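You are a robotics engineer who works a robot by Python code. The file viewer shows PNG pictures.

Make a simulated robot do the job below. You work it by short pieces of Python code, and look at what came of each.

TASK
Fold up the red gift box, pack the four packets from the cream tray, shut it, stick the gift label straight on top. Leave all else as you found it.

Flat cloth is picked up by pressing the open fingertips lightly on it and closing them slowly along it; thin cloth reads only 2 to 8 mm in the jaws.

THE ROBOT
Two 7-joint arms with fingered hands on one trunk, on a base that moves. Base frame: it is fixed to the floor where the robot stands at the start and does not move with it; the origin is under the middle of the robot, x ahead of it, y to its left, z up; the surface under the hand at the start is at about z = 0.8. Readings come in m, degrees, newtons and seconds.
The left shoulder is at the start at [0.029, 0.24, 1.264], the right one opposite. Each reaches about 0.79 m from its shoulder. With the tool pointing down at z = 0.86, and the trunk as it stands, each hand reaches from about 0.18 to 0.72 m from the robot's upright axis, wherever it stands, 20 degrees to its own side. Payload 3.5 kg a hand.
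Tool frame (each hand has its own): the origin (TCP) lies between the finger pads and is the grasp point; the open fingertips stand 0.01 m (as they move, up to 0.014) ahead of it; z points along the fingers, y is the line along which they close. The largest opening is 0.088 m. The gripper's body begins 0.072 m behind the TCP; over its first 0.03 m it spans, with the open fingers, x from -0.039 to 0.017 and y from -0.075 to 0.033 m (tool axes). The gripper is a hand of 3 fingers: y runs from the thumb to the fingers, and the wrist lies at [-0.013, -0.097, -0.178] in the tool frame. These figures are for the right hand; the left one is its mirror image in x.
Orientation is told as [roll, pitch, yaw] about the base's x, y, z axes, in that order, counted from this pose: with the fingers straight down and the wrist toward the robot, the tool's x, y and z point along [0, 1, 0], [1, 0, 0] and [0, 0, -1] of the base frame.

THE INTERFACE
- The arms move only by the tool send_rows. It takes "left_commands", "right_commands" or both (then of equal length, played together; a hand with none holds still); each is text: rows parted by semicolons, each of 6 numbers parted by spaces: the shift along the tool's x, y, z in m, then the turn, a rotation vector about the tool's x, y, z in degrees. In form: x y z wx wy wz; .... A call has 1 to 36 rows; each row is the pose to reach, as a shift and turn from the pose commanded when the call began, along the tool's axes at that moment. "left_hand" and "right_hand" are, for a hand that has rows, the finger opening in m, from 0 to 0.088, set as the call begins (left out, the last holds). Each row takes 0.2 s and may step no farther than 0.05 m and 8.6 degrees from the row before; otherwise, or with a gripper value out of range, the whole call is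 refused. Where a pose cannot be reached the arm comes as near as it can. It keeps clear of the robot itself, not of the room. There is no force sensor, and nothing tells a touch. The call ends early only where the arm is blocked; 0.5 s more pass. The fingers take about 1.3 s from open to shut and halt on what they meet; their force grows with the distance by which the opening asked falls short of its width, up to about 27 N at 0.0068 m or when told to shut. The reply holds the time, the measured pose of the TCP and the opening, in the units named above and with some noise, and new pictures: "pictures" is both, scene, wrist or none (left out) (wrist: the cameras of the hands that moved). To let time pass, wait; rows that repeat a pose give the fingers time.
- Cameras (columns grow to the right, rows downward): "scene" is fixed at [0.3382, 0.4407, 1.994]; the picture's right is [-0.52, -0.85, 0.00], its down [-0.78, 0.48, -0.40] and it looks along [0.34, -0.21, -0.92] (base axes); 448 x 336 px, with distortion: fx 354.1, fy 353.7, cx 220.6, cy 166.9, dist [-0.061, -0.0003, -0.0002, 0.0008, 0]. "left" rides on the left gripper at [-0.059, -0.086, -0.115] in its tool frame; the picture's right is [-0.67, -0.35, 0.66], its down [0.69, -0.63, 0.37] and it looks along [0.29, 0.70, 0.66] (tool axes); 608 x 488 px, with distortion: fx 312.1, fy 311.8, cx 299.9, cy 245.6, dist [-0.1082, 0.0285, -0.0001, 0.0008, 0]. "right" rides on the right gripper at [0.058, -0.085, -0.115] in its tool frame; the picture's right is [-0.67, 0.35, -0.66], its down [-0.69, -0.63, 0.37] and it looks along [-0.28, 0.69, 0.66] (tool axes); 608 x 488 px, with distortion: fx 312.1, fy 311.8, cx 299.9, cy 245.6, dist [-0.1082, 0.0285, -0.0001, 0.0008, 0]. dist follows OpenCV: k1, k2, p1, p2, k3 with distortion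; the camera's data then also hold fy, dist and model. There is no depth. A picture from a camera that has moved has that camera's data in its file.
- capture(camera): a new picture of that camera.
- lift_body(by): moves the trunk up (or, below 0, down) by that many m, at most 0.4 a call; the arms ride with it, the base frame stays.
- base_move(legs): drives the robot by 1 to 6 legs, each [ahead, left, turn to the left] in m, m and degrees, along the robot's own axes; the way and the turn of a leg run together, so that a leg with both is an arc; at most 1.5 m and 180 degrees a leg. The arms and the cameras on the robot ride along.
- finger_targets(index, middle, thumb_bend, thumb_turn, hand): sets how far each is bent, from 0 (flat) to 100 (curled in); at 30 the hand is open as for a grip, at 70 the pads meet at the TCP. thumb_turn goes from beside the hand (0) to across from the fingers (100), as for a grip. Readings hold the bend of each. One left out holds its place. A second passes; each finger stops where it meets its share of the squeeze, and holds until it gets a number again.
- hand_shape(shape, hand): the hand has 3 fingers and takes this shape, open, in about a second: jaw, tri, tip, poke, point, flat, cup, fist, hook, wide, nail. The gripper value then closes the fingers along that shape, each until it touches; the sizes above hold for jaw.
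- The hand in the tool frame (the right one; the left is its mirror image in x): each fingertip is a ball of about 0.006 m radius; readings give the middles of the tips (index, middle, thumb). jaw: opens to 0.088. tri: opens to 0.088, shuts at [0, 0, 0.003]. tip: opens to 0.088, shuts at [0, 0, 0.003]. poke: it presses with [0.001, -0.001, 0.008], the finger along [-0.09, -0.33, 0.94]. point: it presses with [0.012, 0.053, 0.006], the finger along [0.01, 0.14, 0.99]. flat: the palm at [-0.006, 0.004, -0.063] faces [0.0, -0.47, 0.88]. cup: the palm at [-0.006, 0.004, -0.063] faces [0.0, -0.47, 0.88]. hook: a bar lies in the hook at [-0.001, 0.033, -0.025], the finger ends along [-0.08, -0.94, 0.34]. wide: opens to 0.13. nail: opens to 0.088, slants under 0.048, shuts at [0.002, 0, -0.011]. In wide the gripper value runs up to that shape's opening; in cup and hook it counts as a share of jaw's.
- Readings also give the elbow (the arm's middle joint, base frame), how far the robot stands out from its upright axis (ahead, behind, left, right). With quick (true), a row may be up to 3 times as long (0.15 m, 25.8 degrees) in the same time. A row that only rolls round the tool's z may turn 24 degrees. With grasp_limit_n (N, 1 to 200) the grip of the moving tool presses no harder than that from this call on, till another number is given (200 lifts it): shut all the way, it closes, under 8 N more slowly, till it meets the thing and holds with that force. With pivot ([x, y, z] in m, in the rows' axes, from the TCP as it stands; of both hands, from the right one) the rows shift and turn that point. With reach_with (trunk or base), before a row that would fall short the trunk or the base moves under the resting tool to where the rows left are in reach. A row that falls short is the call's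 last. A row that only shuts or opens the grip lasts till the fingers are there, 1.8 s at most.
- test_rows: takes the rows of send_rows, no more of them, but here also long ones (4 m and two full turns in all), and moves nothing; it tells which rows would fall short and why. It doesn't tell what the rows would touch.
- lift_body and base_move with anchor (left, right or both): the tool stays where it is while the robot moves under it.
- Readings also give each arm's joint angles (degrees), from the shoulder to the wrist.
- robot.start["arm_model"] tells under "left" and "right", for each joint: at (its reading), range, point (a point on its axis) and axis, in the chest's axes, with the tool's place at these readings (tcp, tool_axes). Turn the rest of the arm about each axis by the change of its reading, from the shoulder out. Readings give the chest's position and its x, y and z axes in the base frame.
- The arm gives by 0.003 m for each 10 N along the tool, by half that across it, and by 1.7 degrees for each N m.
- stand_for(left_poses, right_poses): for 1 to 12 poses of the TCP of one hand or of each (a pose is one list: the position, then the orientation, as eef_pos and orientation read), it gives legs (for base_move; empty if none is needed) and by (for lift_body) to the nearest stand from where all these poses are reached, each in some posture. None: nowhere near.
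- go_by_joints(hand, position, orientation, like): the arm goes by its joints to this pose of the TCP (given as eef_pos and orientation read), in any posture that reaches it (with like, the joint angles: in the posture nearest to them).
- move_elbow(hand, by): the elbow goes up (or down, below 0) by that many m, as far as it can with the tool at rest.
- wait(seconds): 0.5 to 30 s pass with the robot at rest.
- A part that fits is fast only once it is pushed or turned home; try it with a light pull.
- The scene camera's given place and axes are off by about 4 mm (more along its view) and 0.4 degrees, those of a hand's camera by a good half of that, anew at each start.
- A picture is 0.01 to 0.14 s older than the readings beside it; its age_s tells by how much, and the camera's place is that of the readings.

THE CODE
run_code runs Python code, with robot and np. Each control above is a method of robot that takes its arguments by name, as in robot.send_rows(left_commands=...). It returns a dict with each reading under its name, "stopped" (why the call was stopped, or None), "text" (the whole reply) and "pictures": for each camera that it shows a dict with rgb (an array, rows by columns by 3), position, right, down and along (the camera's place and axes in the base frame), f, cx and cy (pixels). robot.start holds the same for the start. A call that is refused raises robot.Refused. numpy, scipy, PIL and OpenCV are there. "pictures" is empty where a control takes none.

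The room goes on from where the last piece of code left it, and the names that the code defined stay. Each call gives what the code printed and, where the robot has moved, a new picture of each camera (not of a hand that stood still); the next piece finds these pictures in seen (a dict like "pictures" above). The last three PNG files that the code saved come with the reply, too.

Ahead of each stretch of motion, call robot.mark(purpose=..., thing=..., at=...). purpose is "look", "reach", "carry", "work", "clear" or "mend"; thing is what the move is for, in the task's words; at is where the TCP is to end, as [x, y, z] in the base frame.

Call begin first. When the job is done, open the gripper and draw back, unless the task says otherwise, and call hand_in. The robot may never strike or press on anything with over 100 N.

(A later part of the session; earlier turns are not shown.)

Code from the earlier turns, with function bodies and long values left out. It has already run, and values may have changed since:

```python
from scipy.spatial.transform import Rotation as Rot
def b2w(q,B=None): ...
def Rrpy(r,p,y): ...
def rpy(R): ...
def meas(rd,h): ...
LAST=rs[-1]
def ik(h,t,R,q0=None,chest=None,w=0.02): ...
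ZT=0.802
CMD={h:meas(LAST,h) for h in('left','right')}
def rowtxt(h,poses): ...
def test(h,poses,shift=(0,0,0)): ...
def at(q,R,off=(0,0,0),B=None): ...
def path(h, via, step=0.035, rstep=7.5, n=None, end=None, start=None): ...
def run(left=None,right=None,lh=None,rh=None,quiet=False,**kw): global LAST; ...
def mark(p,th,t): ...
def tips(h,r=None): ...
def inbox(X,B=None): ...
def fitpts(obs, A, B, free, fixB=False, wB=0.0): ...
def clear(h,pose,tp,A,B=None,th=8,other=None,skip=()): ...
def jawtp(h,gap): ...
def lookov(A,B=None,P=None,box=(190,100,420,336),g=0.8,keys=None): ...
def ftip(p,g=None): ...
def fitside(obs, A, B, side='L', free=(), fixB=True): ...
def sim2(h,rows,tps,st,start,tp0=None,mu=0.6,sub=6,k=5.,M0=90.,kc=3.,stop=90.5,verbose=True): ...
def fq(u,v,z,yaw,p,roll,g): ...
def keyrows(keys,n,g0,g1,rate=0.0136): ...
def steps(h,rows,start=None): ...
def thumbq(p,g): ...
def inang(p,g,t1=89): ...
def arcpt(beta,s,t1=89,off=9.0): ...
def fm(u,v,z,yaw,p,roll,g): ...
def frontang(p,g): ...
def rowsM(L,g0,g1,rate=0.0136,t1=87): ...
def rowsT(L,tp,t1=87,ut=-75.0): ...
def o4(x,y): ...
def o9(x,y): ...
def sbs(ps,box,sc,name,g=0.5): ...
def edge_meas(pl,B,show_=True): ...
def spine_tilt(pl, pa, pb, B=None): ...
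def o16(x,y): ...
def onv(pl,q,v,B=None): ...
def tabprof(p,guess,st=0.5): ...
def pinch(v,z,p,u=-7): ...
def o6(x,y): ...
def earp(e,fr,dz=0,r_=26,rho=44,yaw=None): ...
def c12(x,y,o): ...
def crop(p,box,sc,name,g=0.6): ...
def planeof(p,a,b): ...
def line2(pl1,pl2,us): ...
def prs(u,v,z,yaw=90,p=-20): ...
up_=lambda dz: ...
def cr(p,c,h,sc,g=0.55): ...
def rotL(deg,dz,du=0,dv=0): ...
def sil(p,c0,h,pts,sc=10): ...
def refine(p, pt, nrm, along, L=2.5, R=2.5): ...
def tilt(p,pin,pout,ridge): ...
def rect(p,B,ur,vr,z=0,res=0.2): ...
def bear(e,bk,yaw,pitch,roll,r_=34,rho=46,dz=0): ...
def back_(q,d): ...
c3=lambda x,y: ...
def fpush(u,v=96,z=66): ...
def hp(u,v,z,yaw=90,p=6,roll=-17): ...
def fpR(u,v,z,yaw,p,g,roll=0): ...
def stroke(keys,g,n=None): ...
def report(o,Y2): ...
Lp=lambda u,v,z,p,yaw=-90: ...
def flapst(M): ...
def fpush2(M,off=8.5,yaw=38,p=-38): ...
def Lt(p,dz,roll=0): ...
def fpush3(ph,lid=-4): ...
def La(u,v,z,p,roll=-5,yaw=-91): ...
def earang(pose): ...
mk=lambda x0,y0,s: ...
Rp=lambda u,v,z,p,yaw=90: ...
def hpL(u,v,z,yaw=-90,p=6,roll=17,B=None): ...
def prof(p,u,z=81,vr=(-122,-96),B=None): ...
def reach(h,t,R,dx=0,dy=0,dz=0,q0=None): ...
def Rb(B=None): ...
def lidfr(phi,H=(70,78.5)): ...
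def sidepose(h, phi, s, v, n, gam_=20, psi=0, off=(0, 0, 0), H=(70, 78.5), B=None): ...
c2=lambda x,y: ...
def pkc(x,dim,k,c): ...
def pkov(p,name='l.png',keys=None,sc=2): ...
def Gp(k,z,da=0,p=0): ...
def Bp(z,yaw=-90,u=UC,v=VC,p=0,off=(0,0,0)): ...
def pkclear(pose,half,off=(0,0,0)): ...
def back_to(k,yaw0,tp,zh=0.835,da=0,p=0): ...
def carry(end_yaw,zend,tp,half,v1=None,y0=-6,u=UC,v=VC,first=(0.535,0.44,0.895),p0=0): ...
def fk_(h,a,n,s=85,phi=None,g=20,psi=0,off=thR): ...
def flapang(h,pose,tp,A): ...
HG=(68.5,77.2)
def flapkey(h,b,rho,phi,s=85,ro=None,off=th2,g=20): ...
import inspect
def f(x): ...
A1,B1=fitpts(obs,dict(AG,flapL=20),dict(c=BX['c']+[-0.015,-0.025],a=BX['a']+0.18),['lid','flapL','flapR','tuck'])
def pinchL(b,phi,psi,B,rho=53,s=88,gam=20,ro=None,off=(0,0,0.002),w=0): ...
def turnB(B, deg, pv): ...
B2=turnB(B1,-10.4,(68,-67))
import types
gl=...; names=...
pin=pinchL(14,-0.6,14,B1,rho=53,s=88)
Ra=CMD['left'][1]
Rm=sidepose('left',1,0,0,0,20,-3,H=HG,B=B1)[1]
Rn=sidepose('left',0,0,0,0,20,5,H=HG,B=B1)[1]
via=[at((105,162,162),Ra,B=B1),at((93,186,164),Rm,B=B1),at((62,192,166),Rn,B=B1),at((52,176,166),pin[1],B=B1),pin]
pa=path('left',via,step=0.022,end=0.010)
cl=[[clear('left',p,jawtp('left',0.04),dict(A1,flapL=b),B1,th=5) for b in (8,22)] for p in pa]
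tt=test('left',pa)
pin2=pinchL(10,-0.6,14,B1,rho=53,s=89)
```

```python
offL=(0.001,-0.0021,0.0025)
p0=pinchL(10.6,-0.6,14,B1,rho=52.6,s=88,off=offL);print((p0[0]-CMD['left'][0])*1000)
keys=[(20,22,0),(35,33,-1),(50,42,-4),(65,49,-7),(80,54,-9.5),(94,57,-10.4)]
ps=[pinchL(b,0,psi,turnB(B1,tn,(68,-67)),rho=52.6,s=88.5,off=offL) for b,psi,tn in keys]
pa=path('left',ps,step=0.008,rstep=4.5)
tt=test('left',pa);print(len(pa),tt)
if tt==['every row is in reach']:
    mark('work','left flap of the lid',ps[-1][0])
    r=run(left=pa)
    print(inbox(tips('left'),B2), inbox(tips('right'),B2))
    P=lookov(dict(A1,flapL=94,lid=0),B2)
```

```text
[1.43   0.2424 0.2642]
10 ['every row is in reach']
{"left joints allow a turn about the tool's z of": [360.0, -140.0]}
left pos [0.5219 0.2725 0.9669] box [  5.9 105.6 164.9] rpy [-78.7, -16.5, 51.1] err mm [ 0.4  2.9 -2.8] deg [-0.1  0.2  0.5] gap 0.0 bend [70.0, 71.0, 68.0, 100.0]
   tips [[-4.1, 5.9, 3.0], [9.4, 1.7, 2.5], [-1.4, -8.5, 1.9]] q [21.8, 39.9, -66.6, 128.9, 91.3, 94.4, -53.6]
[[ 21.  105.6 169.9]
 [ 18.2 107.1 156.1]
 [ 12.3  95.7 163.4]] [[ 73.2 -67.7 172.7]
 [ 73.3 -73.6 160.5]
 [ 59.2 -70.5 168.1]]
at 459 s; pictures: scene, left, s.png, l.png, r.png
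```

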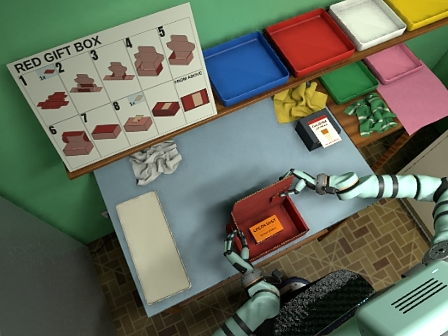

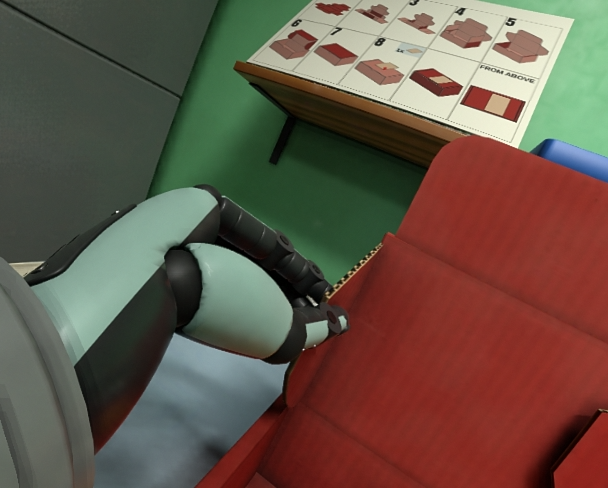

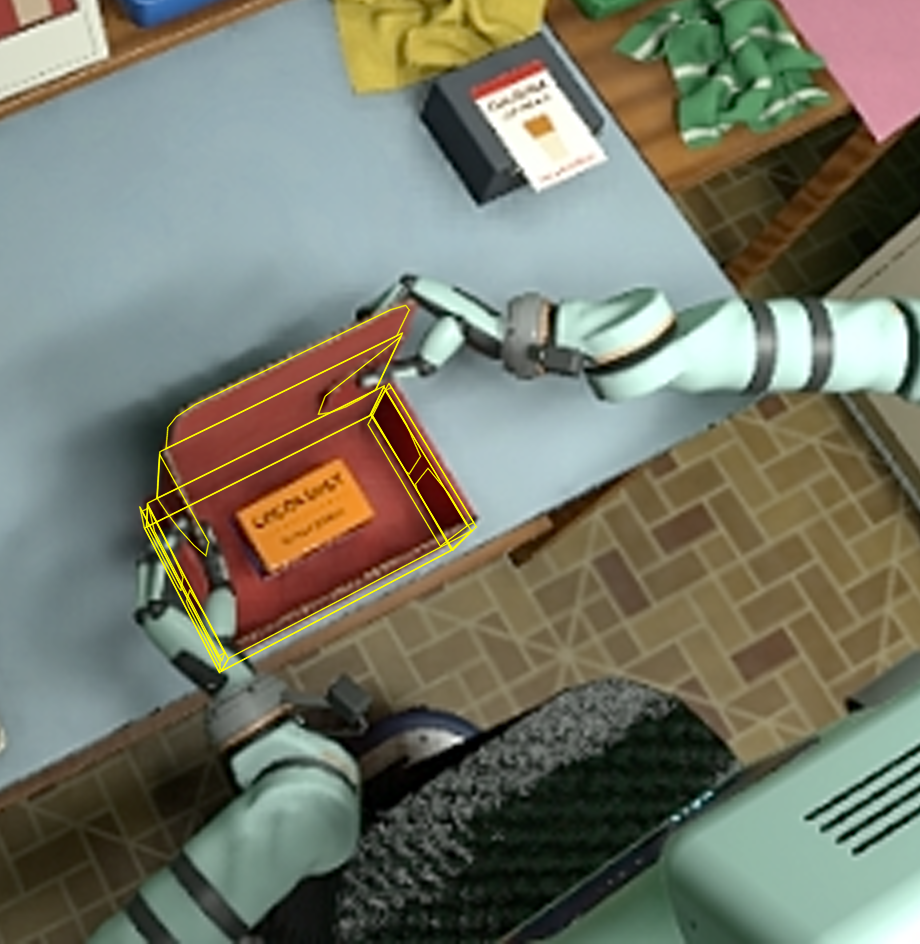

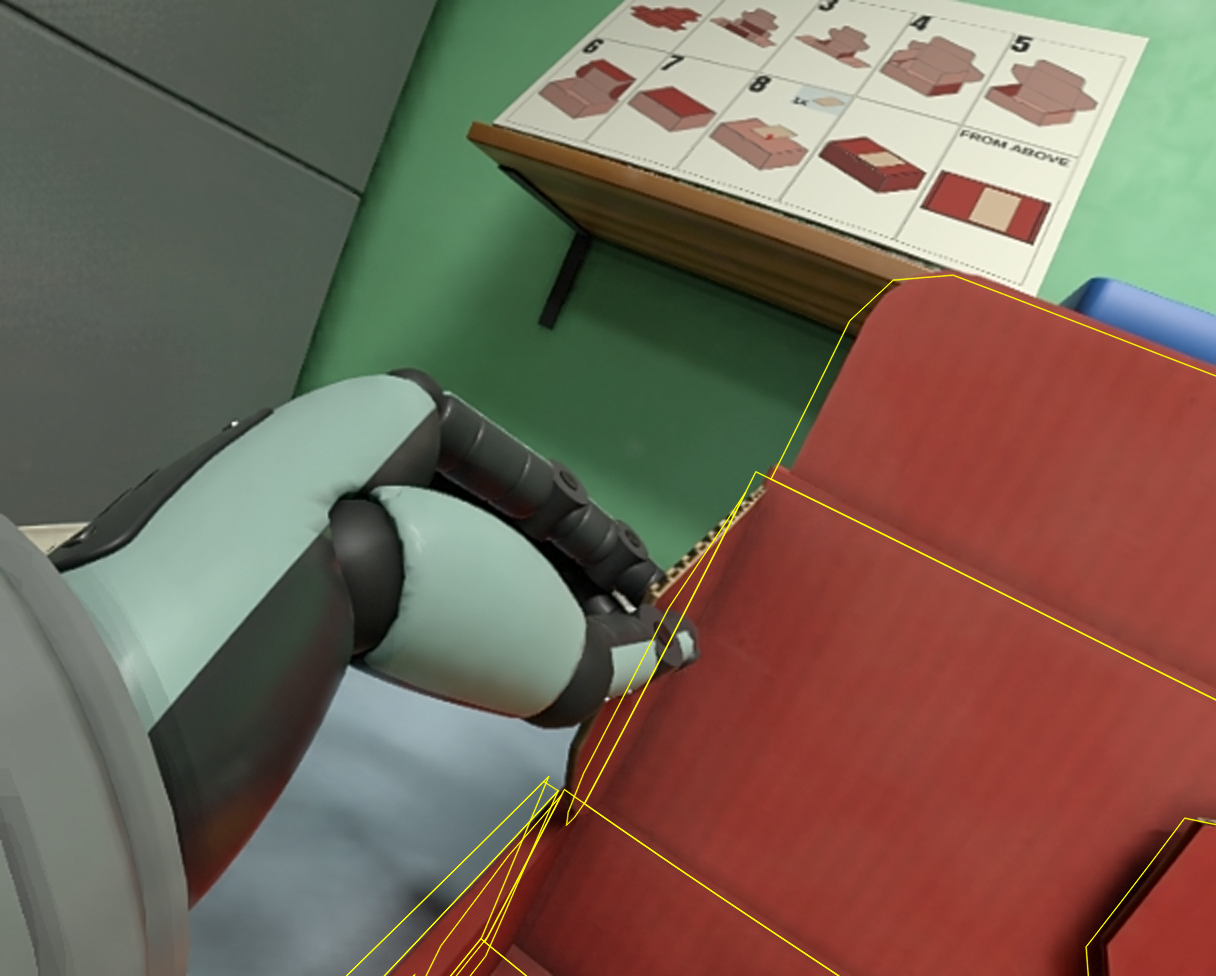

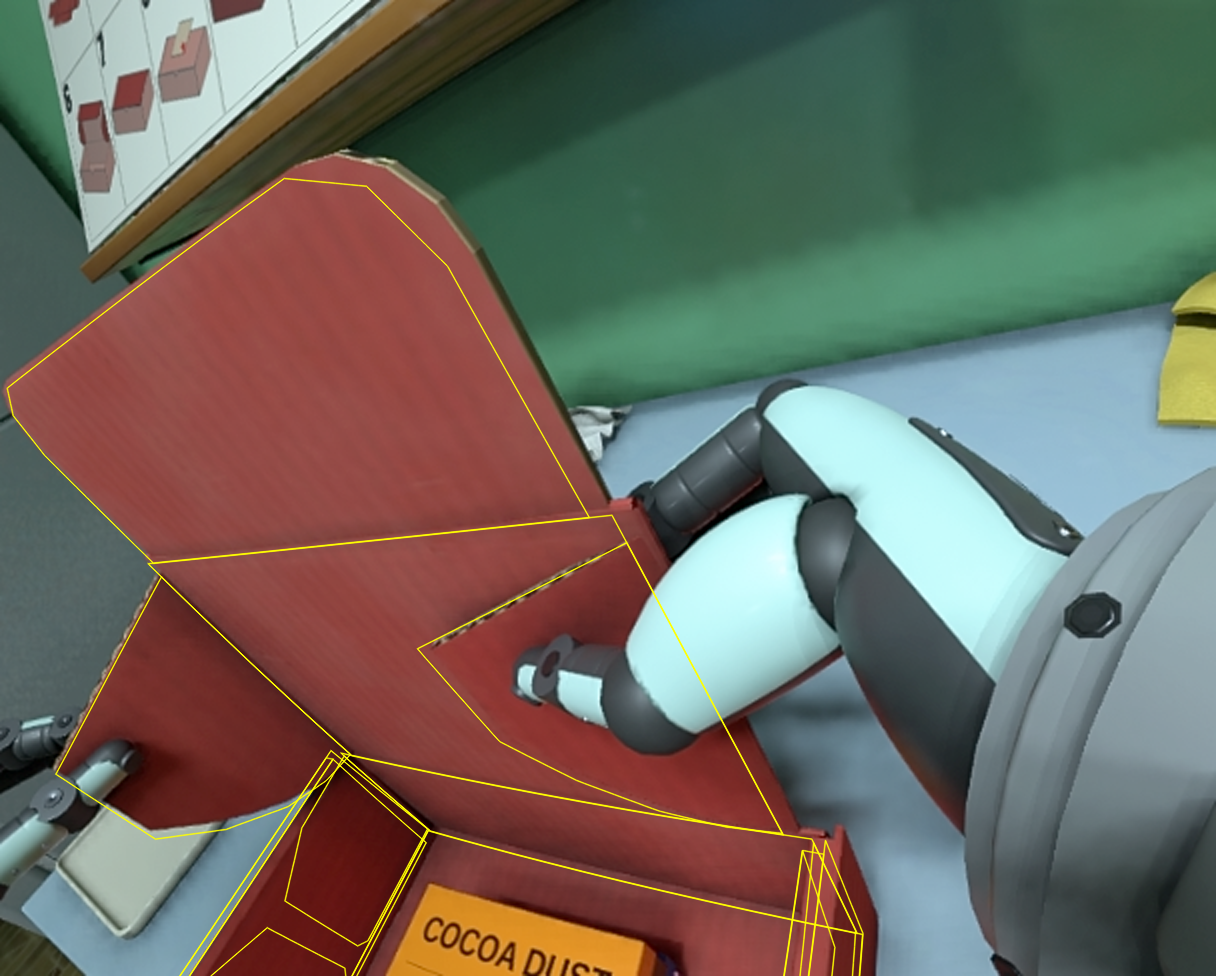

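```python
crop(P['scene'],(205,165,325,280),8,'c1.png',0.8)
crop(P['right'],(0,200,450,488),3,'c2.png',0.7)
crop(P['left'],(180,200,480,488),4,'c3.png',0.55)
```

```text
at 459 s; pictures: c1.png, c2.png, c3.png
```

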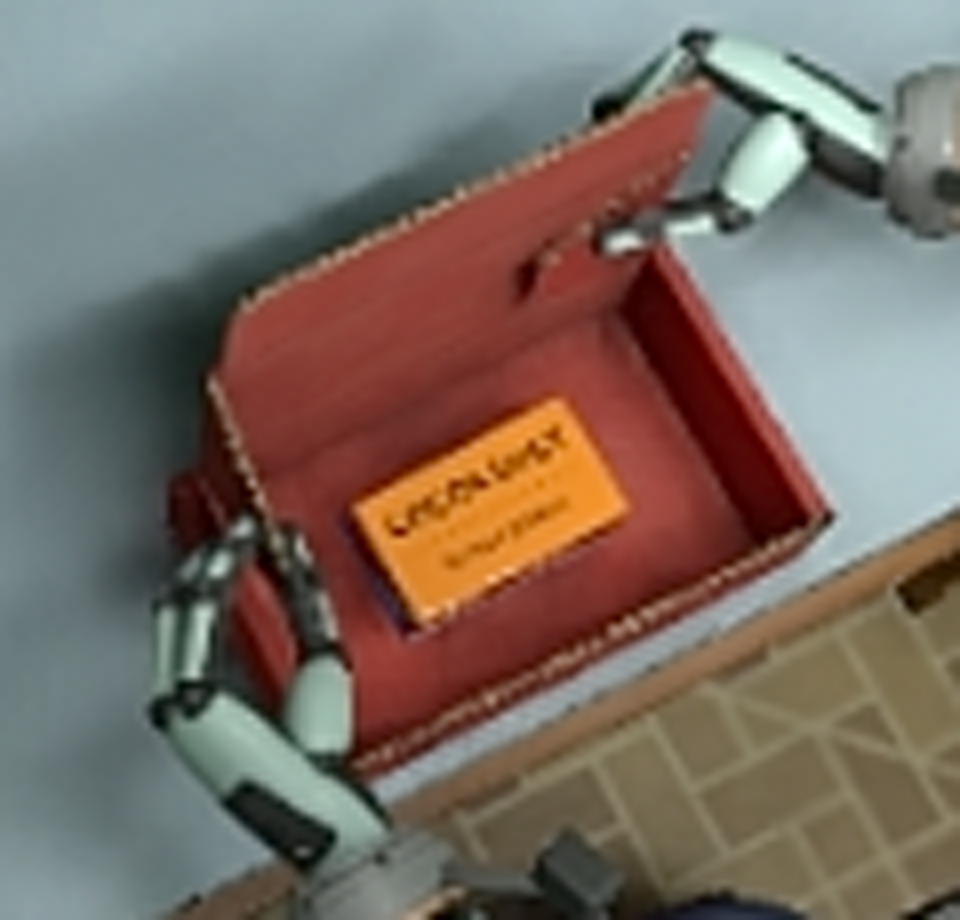

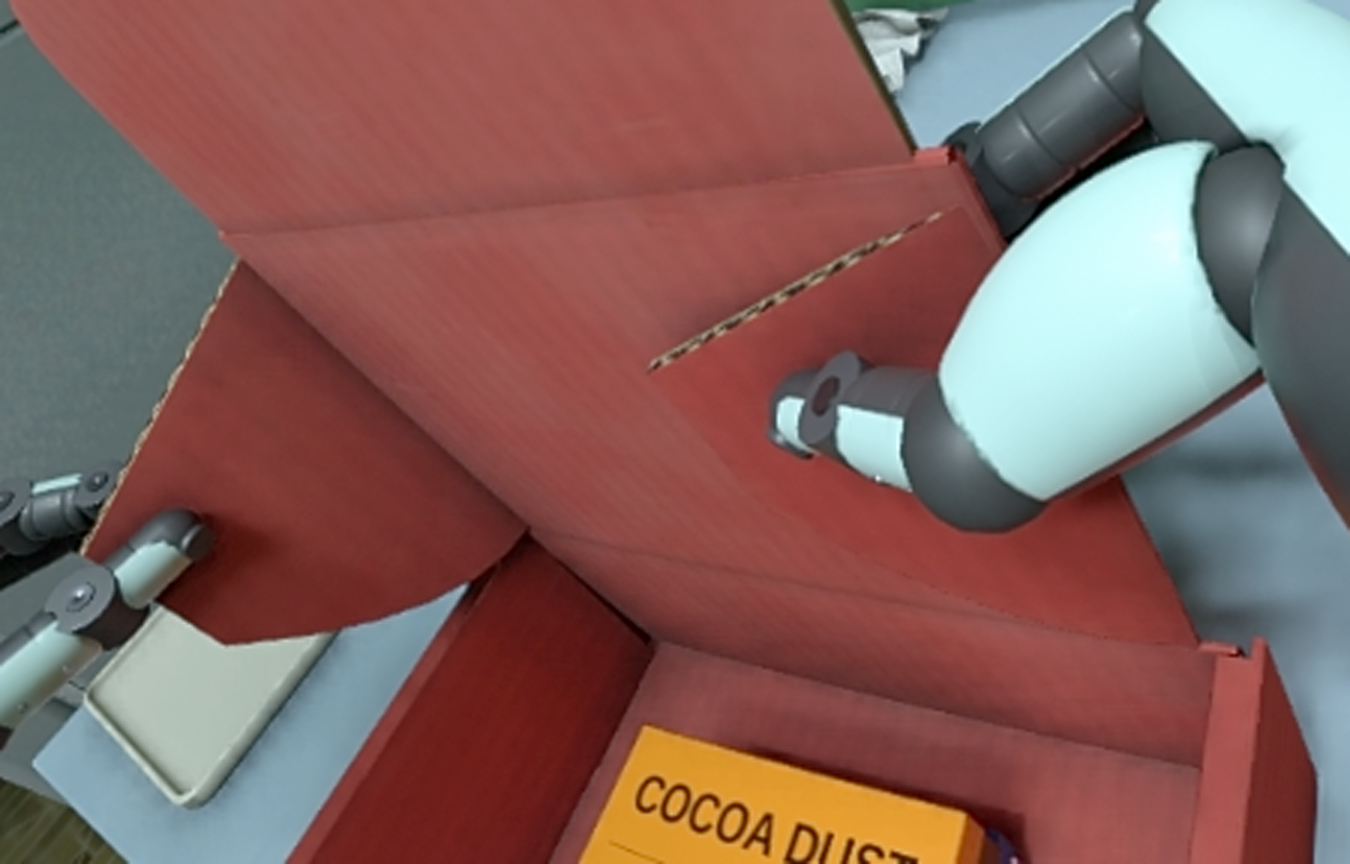

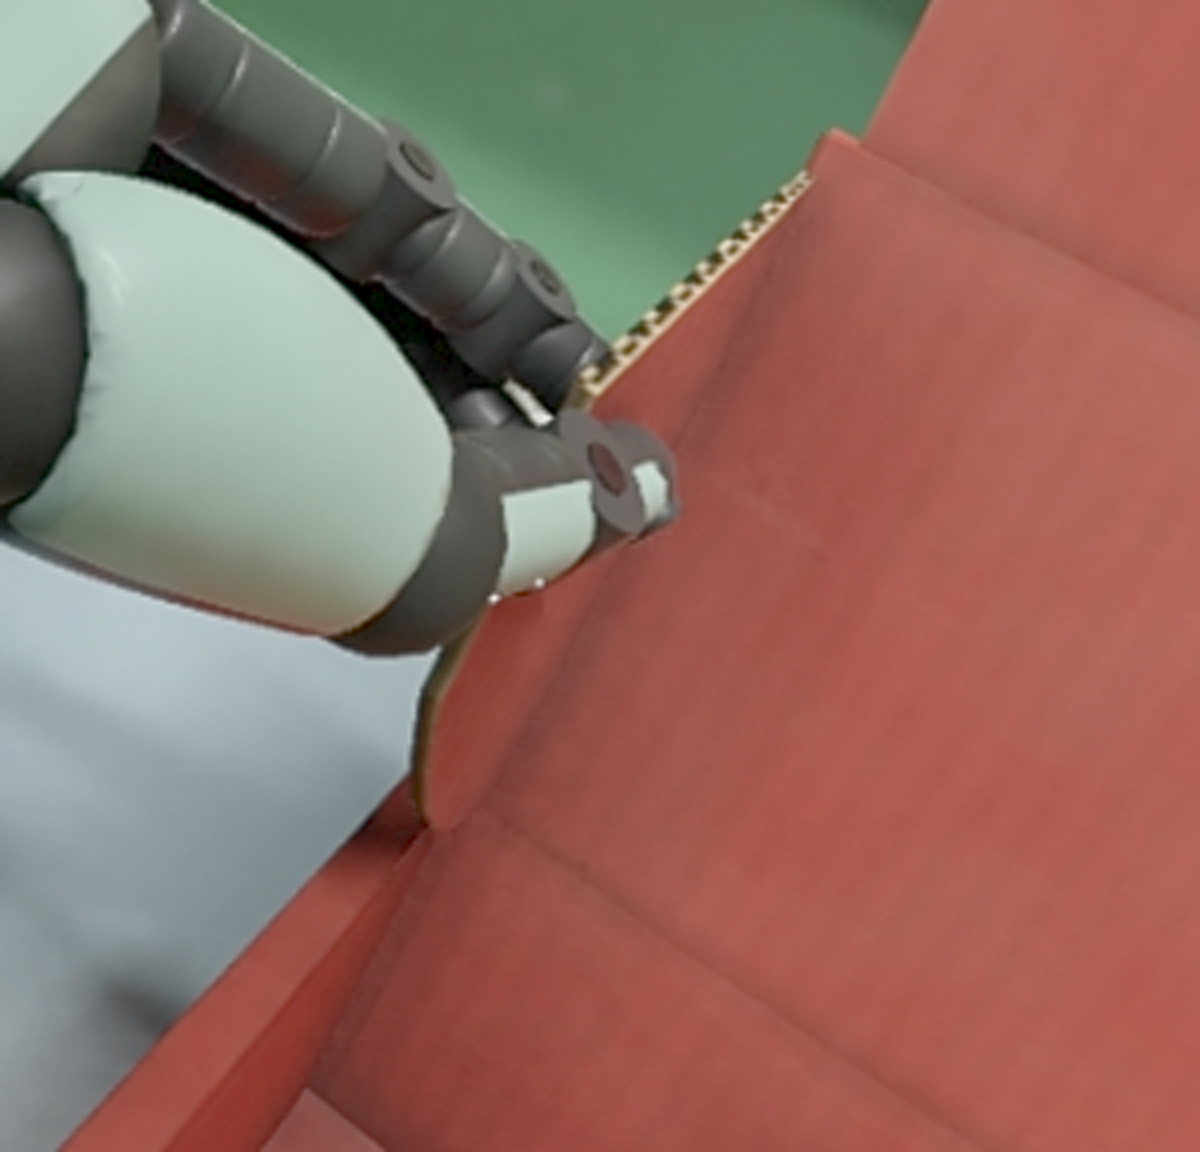

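```python
ms=mk(205,165,8);mr=mk(0,200,3);ml=mk(180,200,4)
Ps,Pl,Pr=P['scene'],P['left'],P['right']
obs=[(Ps,ms(830,516),'outR',(-68,-192)),(Ps,ms(365,762),'front',((-146,-110),(-146,110))),(Ps,ms(600,645),'front',((-146,-110),(-146,110))),(Ps,ms(172,482),'outL',(68,192)),
(Pr,mr(225,645),'flapL',(202,171),1.25),(Pr,mr(243,259),'flapL',(267,102),1.25),(Pr,mr(219,234),'lid',(274,102),1.25),(Pr,mr(948,152),'lid',(274,-102),1.25),(Pr,mr(655,641),'base',(66.2,105.2),1.25),(Pr,mr(1264,641),'outR',(68,-192),-1.25),(Pr,mr(650,373),'flapR',(245,-171),-1.25),
(Pl,ml(592,400),'flapL',(245,171),1.25),(Pl,ml(812,182),'flapL',(267,102),1.25),(Pl,ml(305,1088),'base',(66.2,105.2),1.25),(Pl,ml(832,130),'lid',(274,102),1.25),(Pl,ml(492,806),'lid',(146,102),1.25)]
A2,B3=fitpts(obs,dict(A1,flapL=90,lid=0),B2,['lid','flapL','flapR'])
A2r,B3r=fitpts(obs,dict(A1,flapL=90,lid=0),B2,['lid','flapL','flapR','rock','roll','dz'])
for nm,oo in (('right',[o for o in obs if o[0] is not Pl]),('left',[o for o in obs if o[0] is not Pr])): print(nm);fitpts(oo,A2,B3,['lid','flapL','dz'])
_=lookov(A2,B3,P)
print(inbox(tips('left'),B3),inbox(tips('right'),B3))
```

```text
c [0.5025 0.1657] yaw -4.35 {'lid': 0.9, 'flapL': 86.0, 'flapR': 170.5} res [1.8 2.4 0.1 3.5 2.9 2.9 3.3 0.8 3.6 1.1 0.9 0.9 3.  2.6 4.4 3.5]
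c [0.5022 0.1662] yaw -4.34 {'lid': 1.7, 'flapL': 85.7, 'flapR': 171.1, 'rock': 0.0, 'roll': 0.5, 'dz': 1.1} res [2.5 2.5 0.1 3.2 0.7 1.1 1.2 1.  1.3 1.2 1.7 1.3 1.1 1.1 1.3 2.2]
right
c [0.5018 0.1656] yaw -4.3 {'lid': 1.1, 'flapL': 84.3, 'dz': 0.8} res [2.7 3.  0.4 3.  0.6 1.1 1.5 0.8 2.2 1.2 2.4]
left
c [0.5025 0.1653] yaw -4.68 {'lid': 2.5, 'flapL': 86.6, 'dz': 2.1} res [2.9 1.5 0.4 3.8 0.1 0.4 0.5 1.3 1.6]
[[ 17.  109.7 169.9]
 [ 14.2 111.2 156.1]
 [  8.2  99.8 163.4]] [[ 68.2 -63.9 172.7]
 [ 68.2 -69.9 160.5]
 [ 54.1 -66.6 168.1]]
at 459 s; pictures: s.png, l.png, r.png
```

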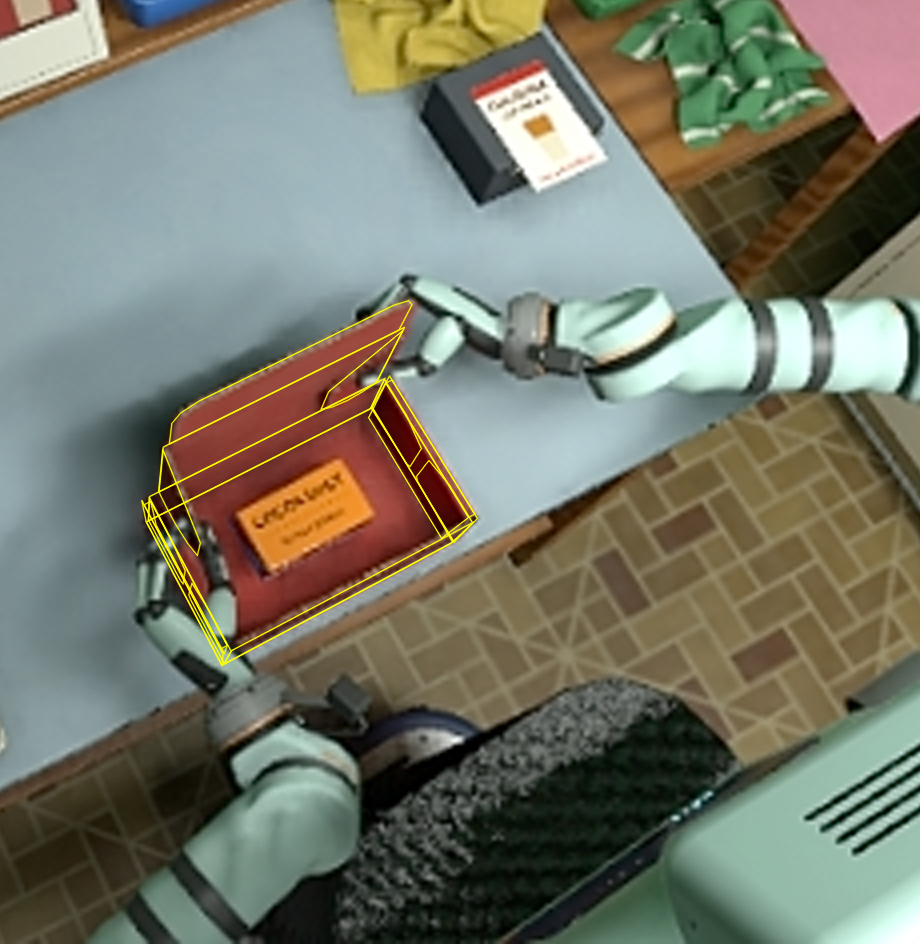

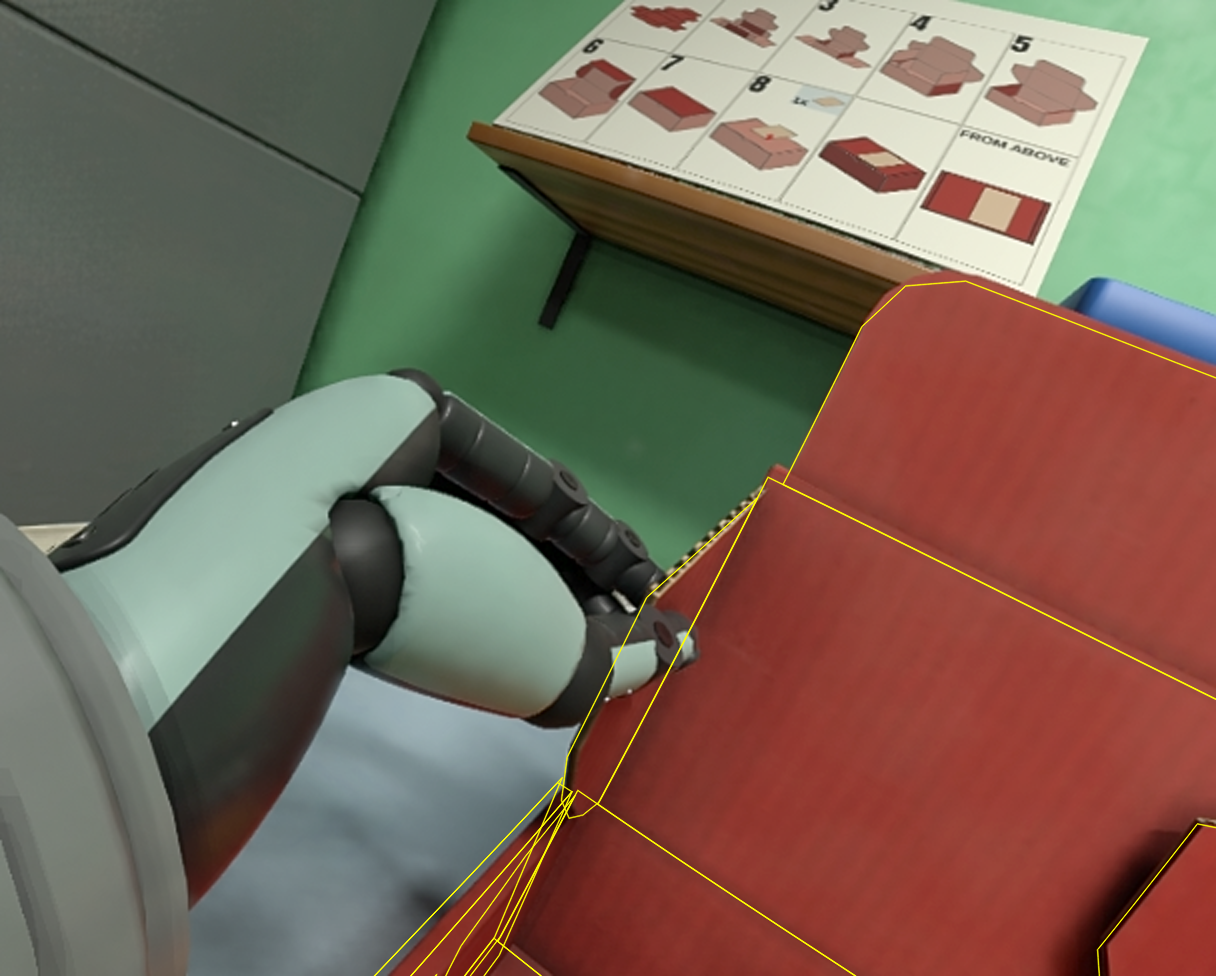

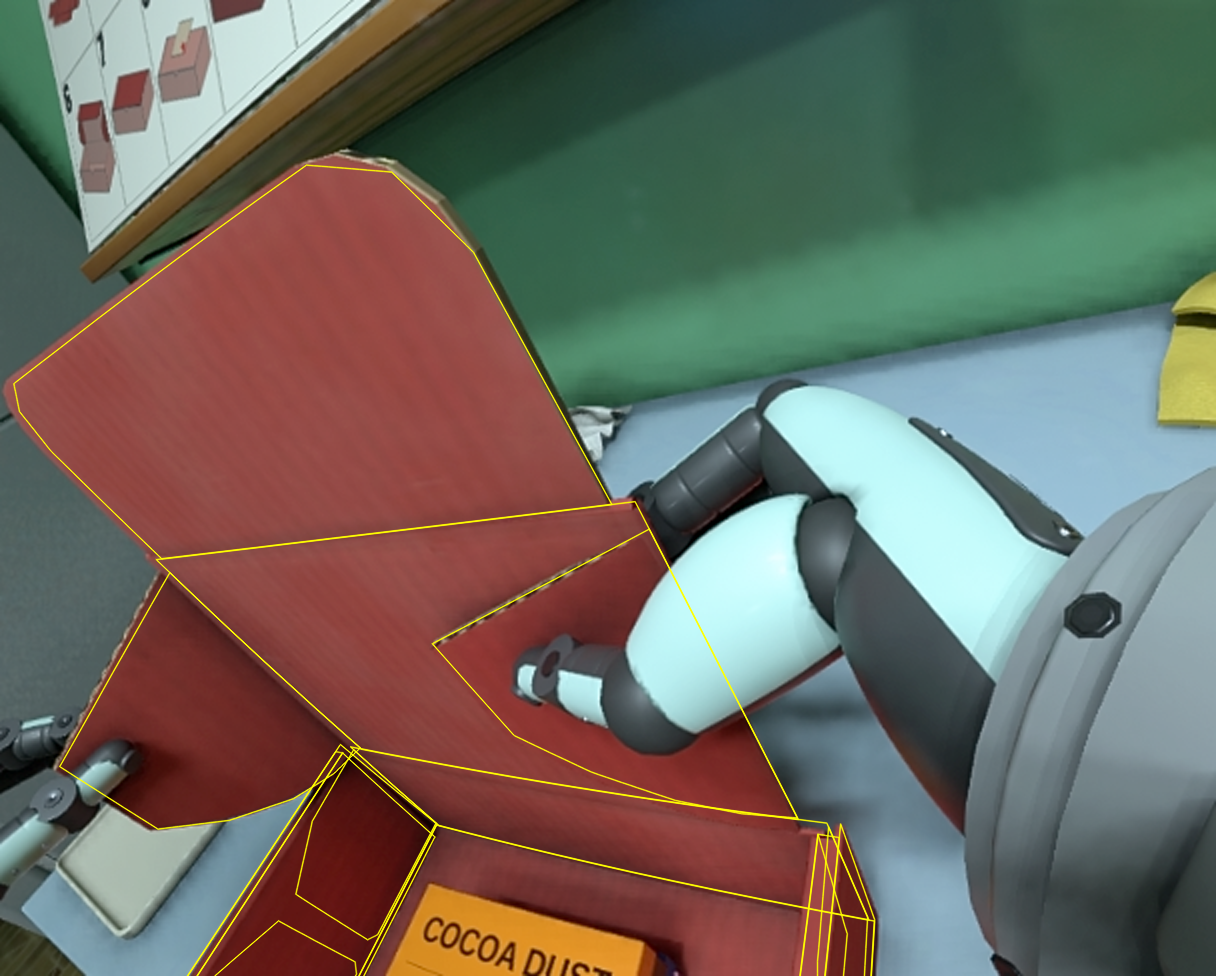

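```python
BX=dict(c=np.array([0.5022,0.1659]),a=np.radians(-4.4));AG=dict(A2,lid=1.5,flapL=86,flapR=171,dz=0)
HG=(68.5,78.2)
def hrot(pose,dphi,rot=None,B=None,d=(0,0,0),H=None):
    # turn a pose about the lid's hinge, toward the robot
    H=H or HG;o=b2w([H[0]/1000,0,ZT+H[1]/1000],B);ax=-(Rb(B)@[0,1,0])
    M=Rot.from_rotvec(ax*np.radians(dphi)).as_matrix();M2=Rot.from_rotvec(ax*np.radians(dphi if rot is None else rot)).as_matrix()
    return (o+M@(pose[0]-o)+Rb(B)@np.array(d)/1000,M2@pose[1])
PR0=CMD['right'];PL0=CMD['left']
tpR=np.array(LAST['right_fingertips'])*1000;tpL=np.array(LAST['left_fingertips'])*1000
print(inbox(PR0[0]),inbox(meas(LAST,'right')[0]),inbox(PL0[0]),inbox(meas(LAST,'left')[0]))
q=None;ql=None
for phi in (10,20,30,42,46,50,58,66,72):
    p=hrot(PR0,phi-1.5);A=dict(AG,lid=phi,flapL=93);q,e,el=ik('right',*p,q)
    print(phi,inbox(p[0]),np.round(rpy(p[1])),q.round(),round(e,1),'W',(p[0]+p[1]@[-0.013,-0.097,-0.178]).round(3),test('right',[p])[:2],clear('right',p,tpR,A,th=7,skip=('lid','flapR')))
    if phi<=46:
        p=hrot((PL0[0]+Rb()@[0,-0.007,0],PL0[1]),phi-1.5,rot=(phi-1.5)*0.2);ql,e,el=ik('left',*p,ql)
        print('    L',inbox(p[0]),np.round(rpy(p[1])),ql.round(),test('left',[p])[:2],clear('left',p,tpL,A,th=10,skip=('flapL',)))
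```

```text
[ 73.2 -66.1 167.7] [ 74.  -66.5 169.3] [ 11.3 104.9 167.7] [ 11.5 107.8 164.9]
10 [ 60.  -66.1 167.4] [70. -7. -5.] [ 23.  55. -42. 120.  16. -16. 116.] 0.0 W [ 0.441 -0.067  1.005] ['every row is in reach'] []
    L [ -1.3  97.9 158.3] [-80. -18.  51.] [ 20.  38. -69. 127.  86.  94. -52.] ['every row is in reach'] []
20 [ 44.6 -66.1 164.6] [ 70. -17.  -5.] [ 15.  50. -37. 121.   5. -11. 109.] 0.0 W [ 0.421 -0.066  0.984] ['every row is in reach'] []
    L [-14.2  97.9 144.9] [-82. -19.  52.] [ 18.  38. -71. 124.  80.  94. -48.] ['every row is in reach'] []
30 [ 29.9 -66.1 159.1] [ 70. -27.  -5.] [  8.  44. -33. 119.  -5.  -1.  99.] 0.0 W [ 0.405 -0.065  0.959] ['every row is in reach'] []
    L [-24.5  97.9 129.5] [-84. -20.  52.] [ 17.  37. -73. 121.  75.  94. -44.] ['every row is in reach'] []
42 [ 14.  -66.1 149.3] [ 70. -39.  -5.] [  1.  37. -29. 116. -14.  13.  86.] 0.0 W [ 0.392 -0.064  0.927] ['every row is in reach'] []
    L [-33.2  97.9 109.1] [-86. -21.  53.] [ 15.  36. -74. 115.  69.  95. -39.] ['every row is in reach'] []
46 [  9.1 -66.1 145.4] [ 70. -43.  -5.] [ -0.  35. -28. 114. -17.  18.  81.] 0.0 W [ 0.389 -0.063  0.915] ['every row is in reach'] []
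    L [-35.1  97.9 101.9] [-87. -22.  53.] [ 15.  36. -75. 113.  67.  96. -37.] ['every row is in reach'] [(6, 'thumb', 'front', (-163, 98, -10)), (7, 'middle', 'spL', (-32, 205, -15)), (8, 'middle', 'inL', (-32, 183, -7))]
50 [  4.6 -66.1 141.1] [ 70. -47.  -5.] [ -1.  33. -27. 112. -20.  23.  76.] 0.0 W [ 0.387 -0.063  0.904] ['every row is in reach'] []
58 [ -3.5 -66.1 131.6] [ 70. -55.  -5.] [ -3.  29. -26. 107. -24.  35.  66.] 0.0 W [ 0.385 -0.063  0.88 ] ['every row is in reach'] []
66 [-10.3 -66.1 121. ] [ 71. -63.  -5.] [ -3.  26. -25. 102. -28.  46.  56.] 0.0 W [ 0.387 -0.063  0.857] ['every row is in reach'] []
72 [-14.3 -66.1 112.5] [ 71. -69.  -5.] [ -2.  24. -25.  98. -31.  54.  48.] 0.0 W [ 0.39  -0.063  0.84 ] ['every row is in reach'] [(-6, 'wrist', 'table'), (0, 'thumb', 'inR', (-38, -185, -4)), (0, 'thumb', 'spR', (-38, -202, -13)), (3, 'thumb', 'outR', (-40, -207, 5))]
at 459 s; pictures: scene
```

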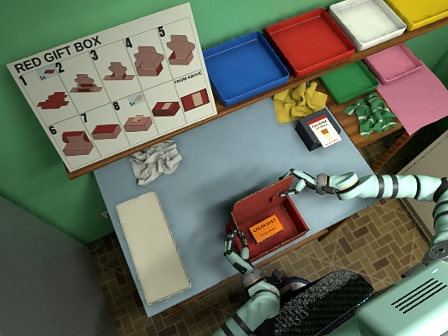

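```python
phis=[2.5,5,8.5,12.5,17,21.5,26,30.5,35,39,42,43]
pl=[];pr=[]
for i,phi in enumerate(phis):
    dv=min(1,(i+1)/2)*8
    pl.append(hrot((PL0[0]+Rb()@[0,-dv/1000,-0.001*min(1,(i+1)/2)],PL0[1]),phi-1.5,rot=(phi-1.5)*0.2))
    pr.append(hrot(PR0,phi-1.5))
print(test('left',pl),test('right',pr))
mark('work','lid, left flap into the box',pr[-1][0])
r=run(left=pl,right=pr)
print(inbox(tips('left')), inbox(tips('right')))
P=lookov(dict(AG,flapL=93,lid=43))
```

```text
['every row is in reach'] ['every row is in reach']
{"left joints allow a turn about the tool's z of": [360.0, -110.0], "right joints allow a turn about the tool's z of": [110.0, -260.0]}
left pos [0.4764 0.2668 0.9088] box [-33.5  98.6 106.8] rpy [-87.0, -21.2, 54.6] err mm [-0.3  1.8  0.2] deg [-0.6 -0.6  1.2] gap 0.0001 bend [66.0, 70.0, 69.0, 100.0]
   tips [[-4.6, 8.3, 4.8], [10.1, 4.2, 4.0], [2.0, -10.0, 3.0]] q [14.8, 35.7, -73.8, 114.5, 67.2, 96.3, -38.3]
right pos [0.5071 0.1005 0.9528] box [  9.9 -64.8 150.8] rpy [70.3, -40.5, -4.6] err mm [-2.7  1.5  2.4] deg [ 0.  -0.   0.2] gap 0.0 bend [72.0, 73.0, 60.0, 100.0]
   tips [[4.7, -4.1, 0.6], [-8.5, -4.3, 2.8], [-0.3, -18.8, 0.2]] q [0.8, 36.4, -28.6, 116.3, -17.1, 13.2, 87.2]
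[[-26.  101.3 113.9]
 [-26.6 103.4  98.7]
 [-35.4  89.8 101.2]] [[  4.1 -62.7 151.3]
 [ 12.4 -65.1 141.2]
 [ -4.2 -64.7 138.3]]
at 462 s; pictures: scene, right, left, s.png, l.png, r.png
```

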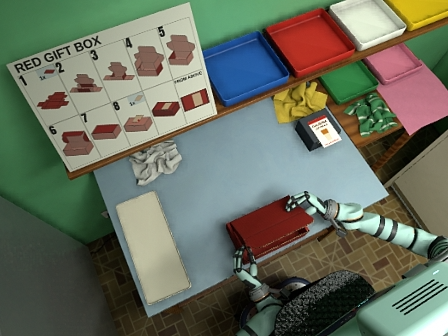

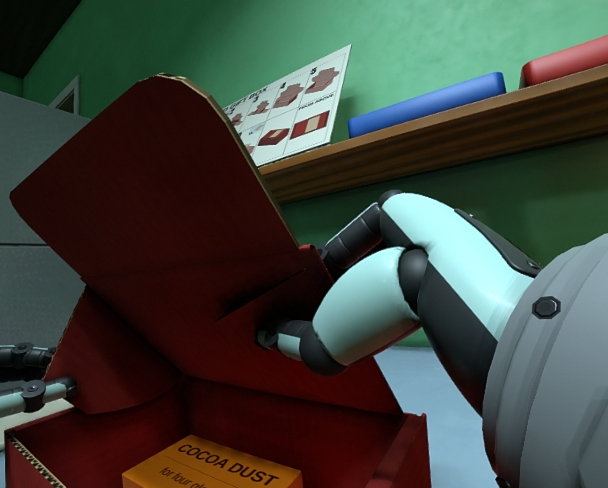

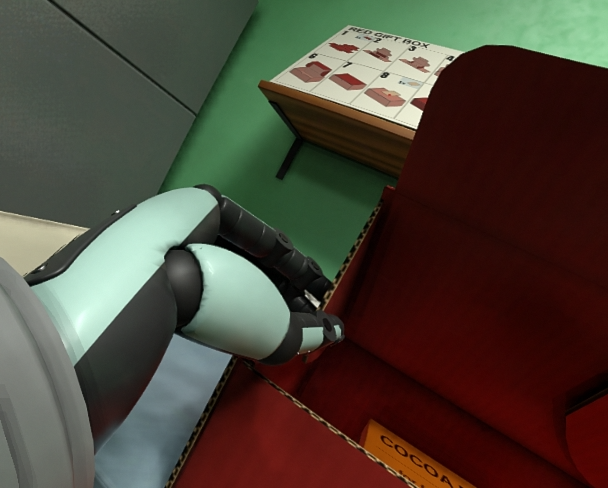

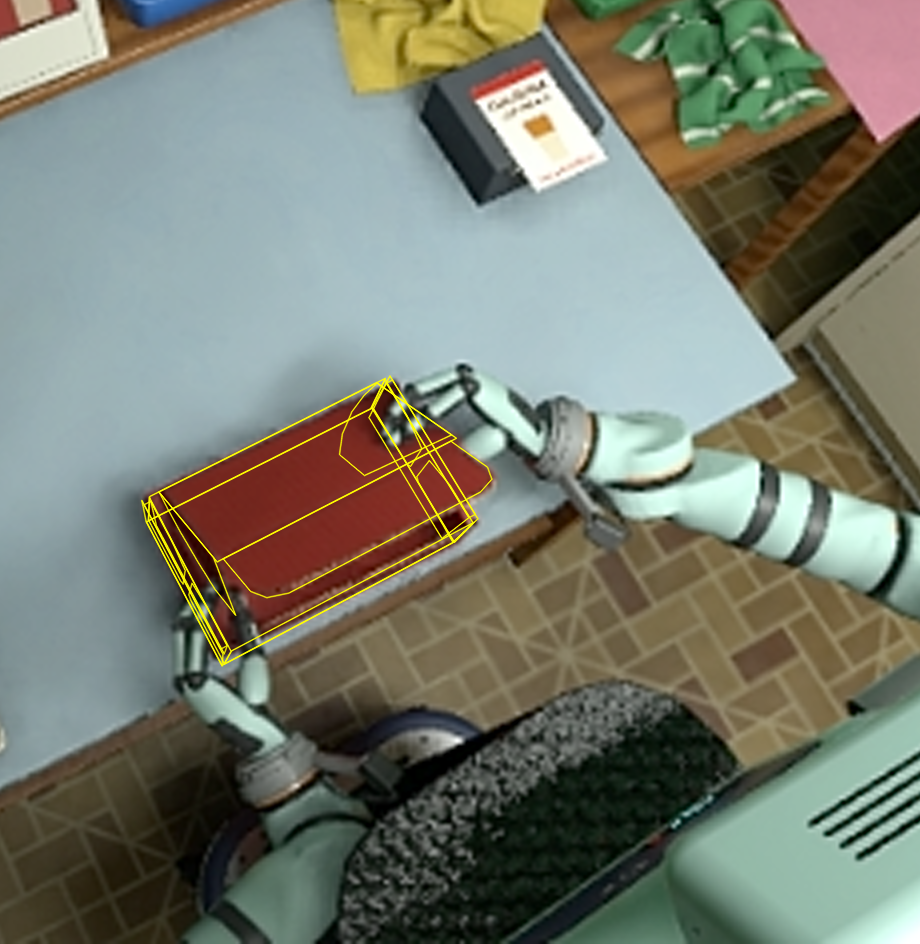

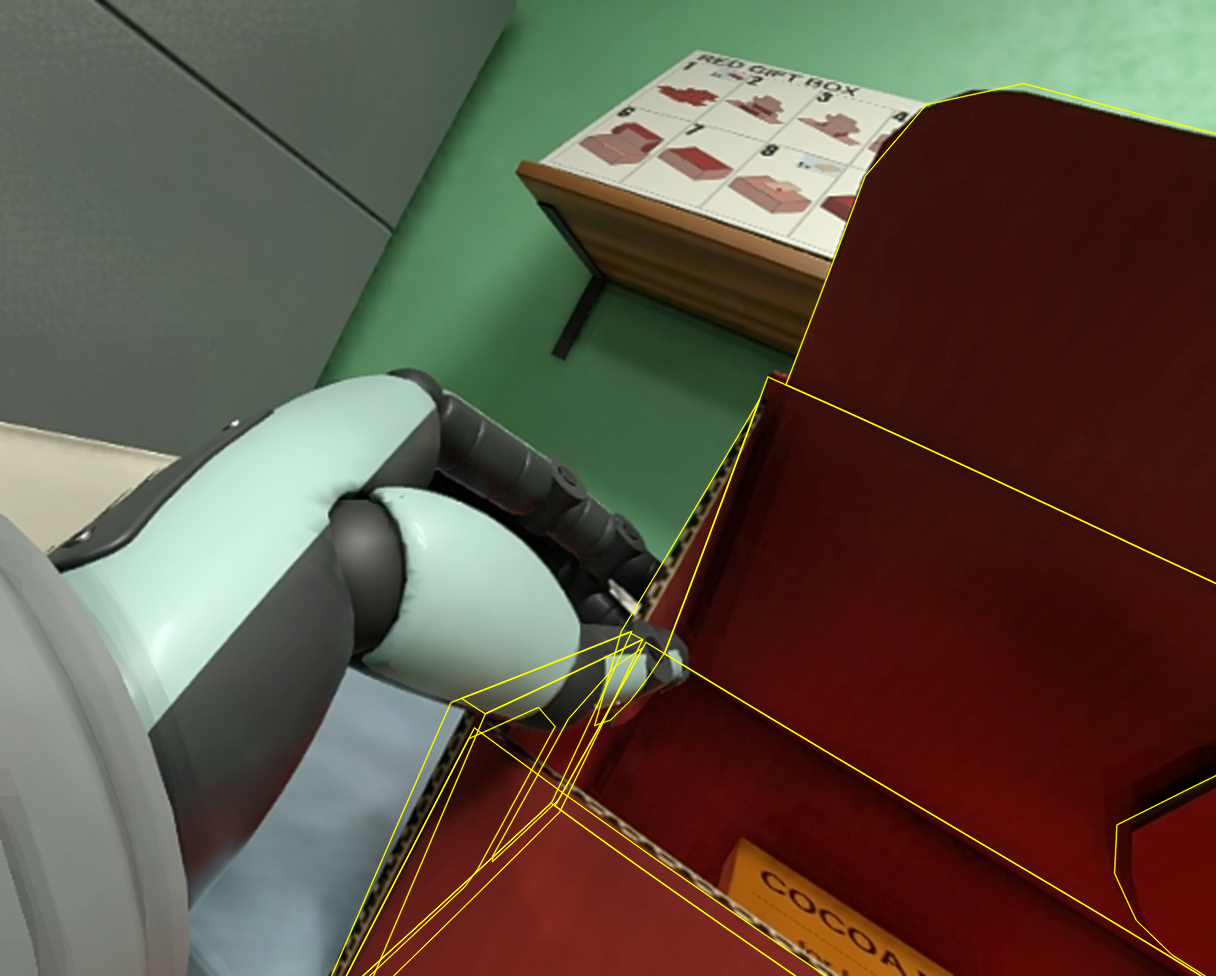

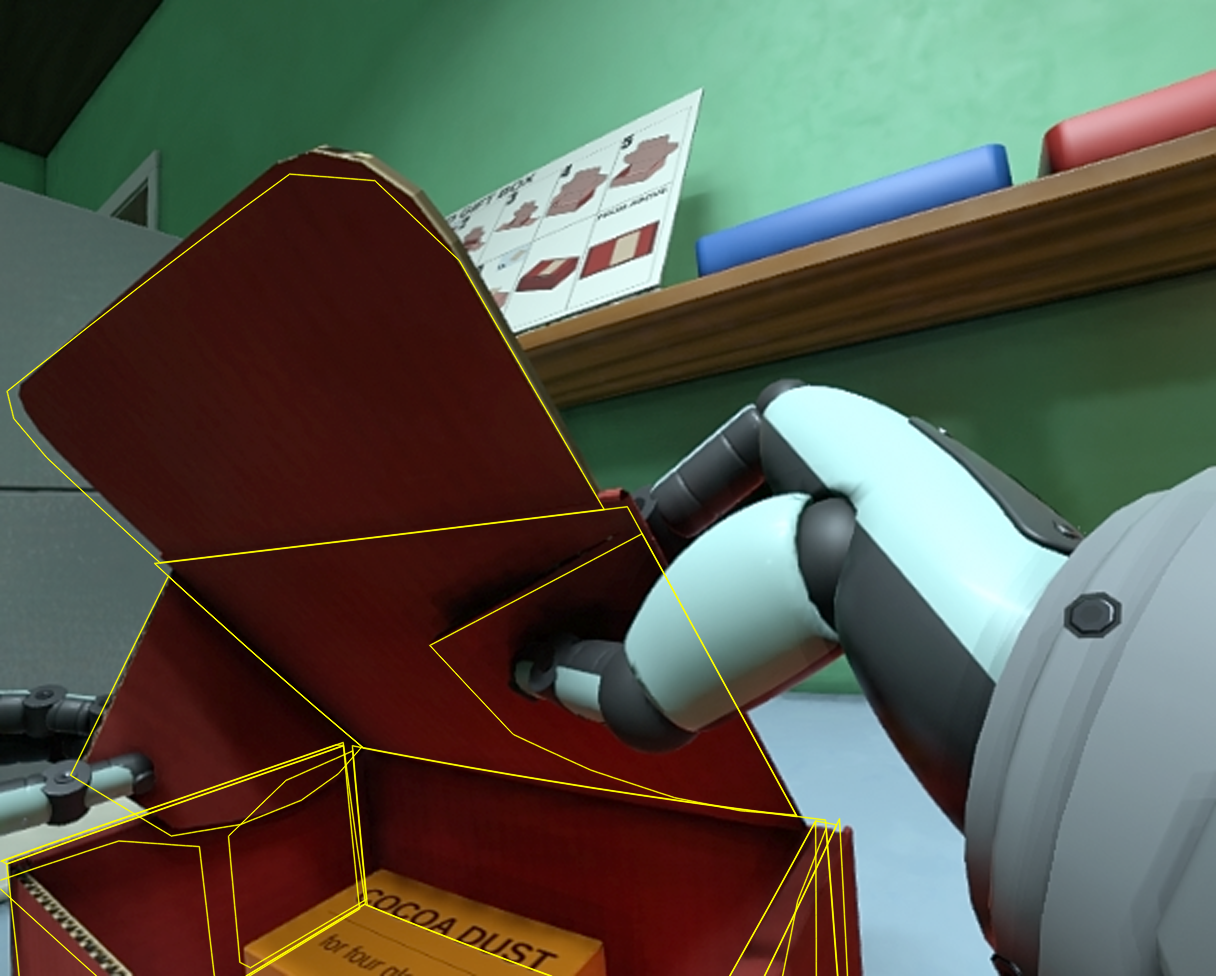

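```python
crop(P['right'],(0,230,240,488),5,'c1.png',0.5)
crop(P['right'],(200,220,460,488),4,'c2.png',0.5)
crop(P['left'],(150,170,450,488),3,'c3.png',0.5)
```

```text
at 462 s; pictures: c1.png, c2.png, c3.png
```

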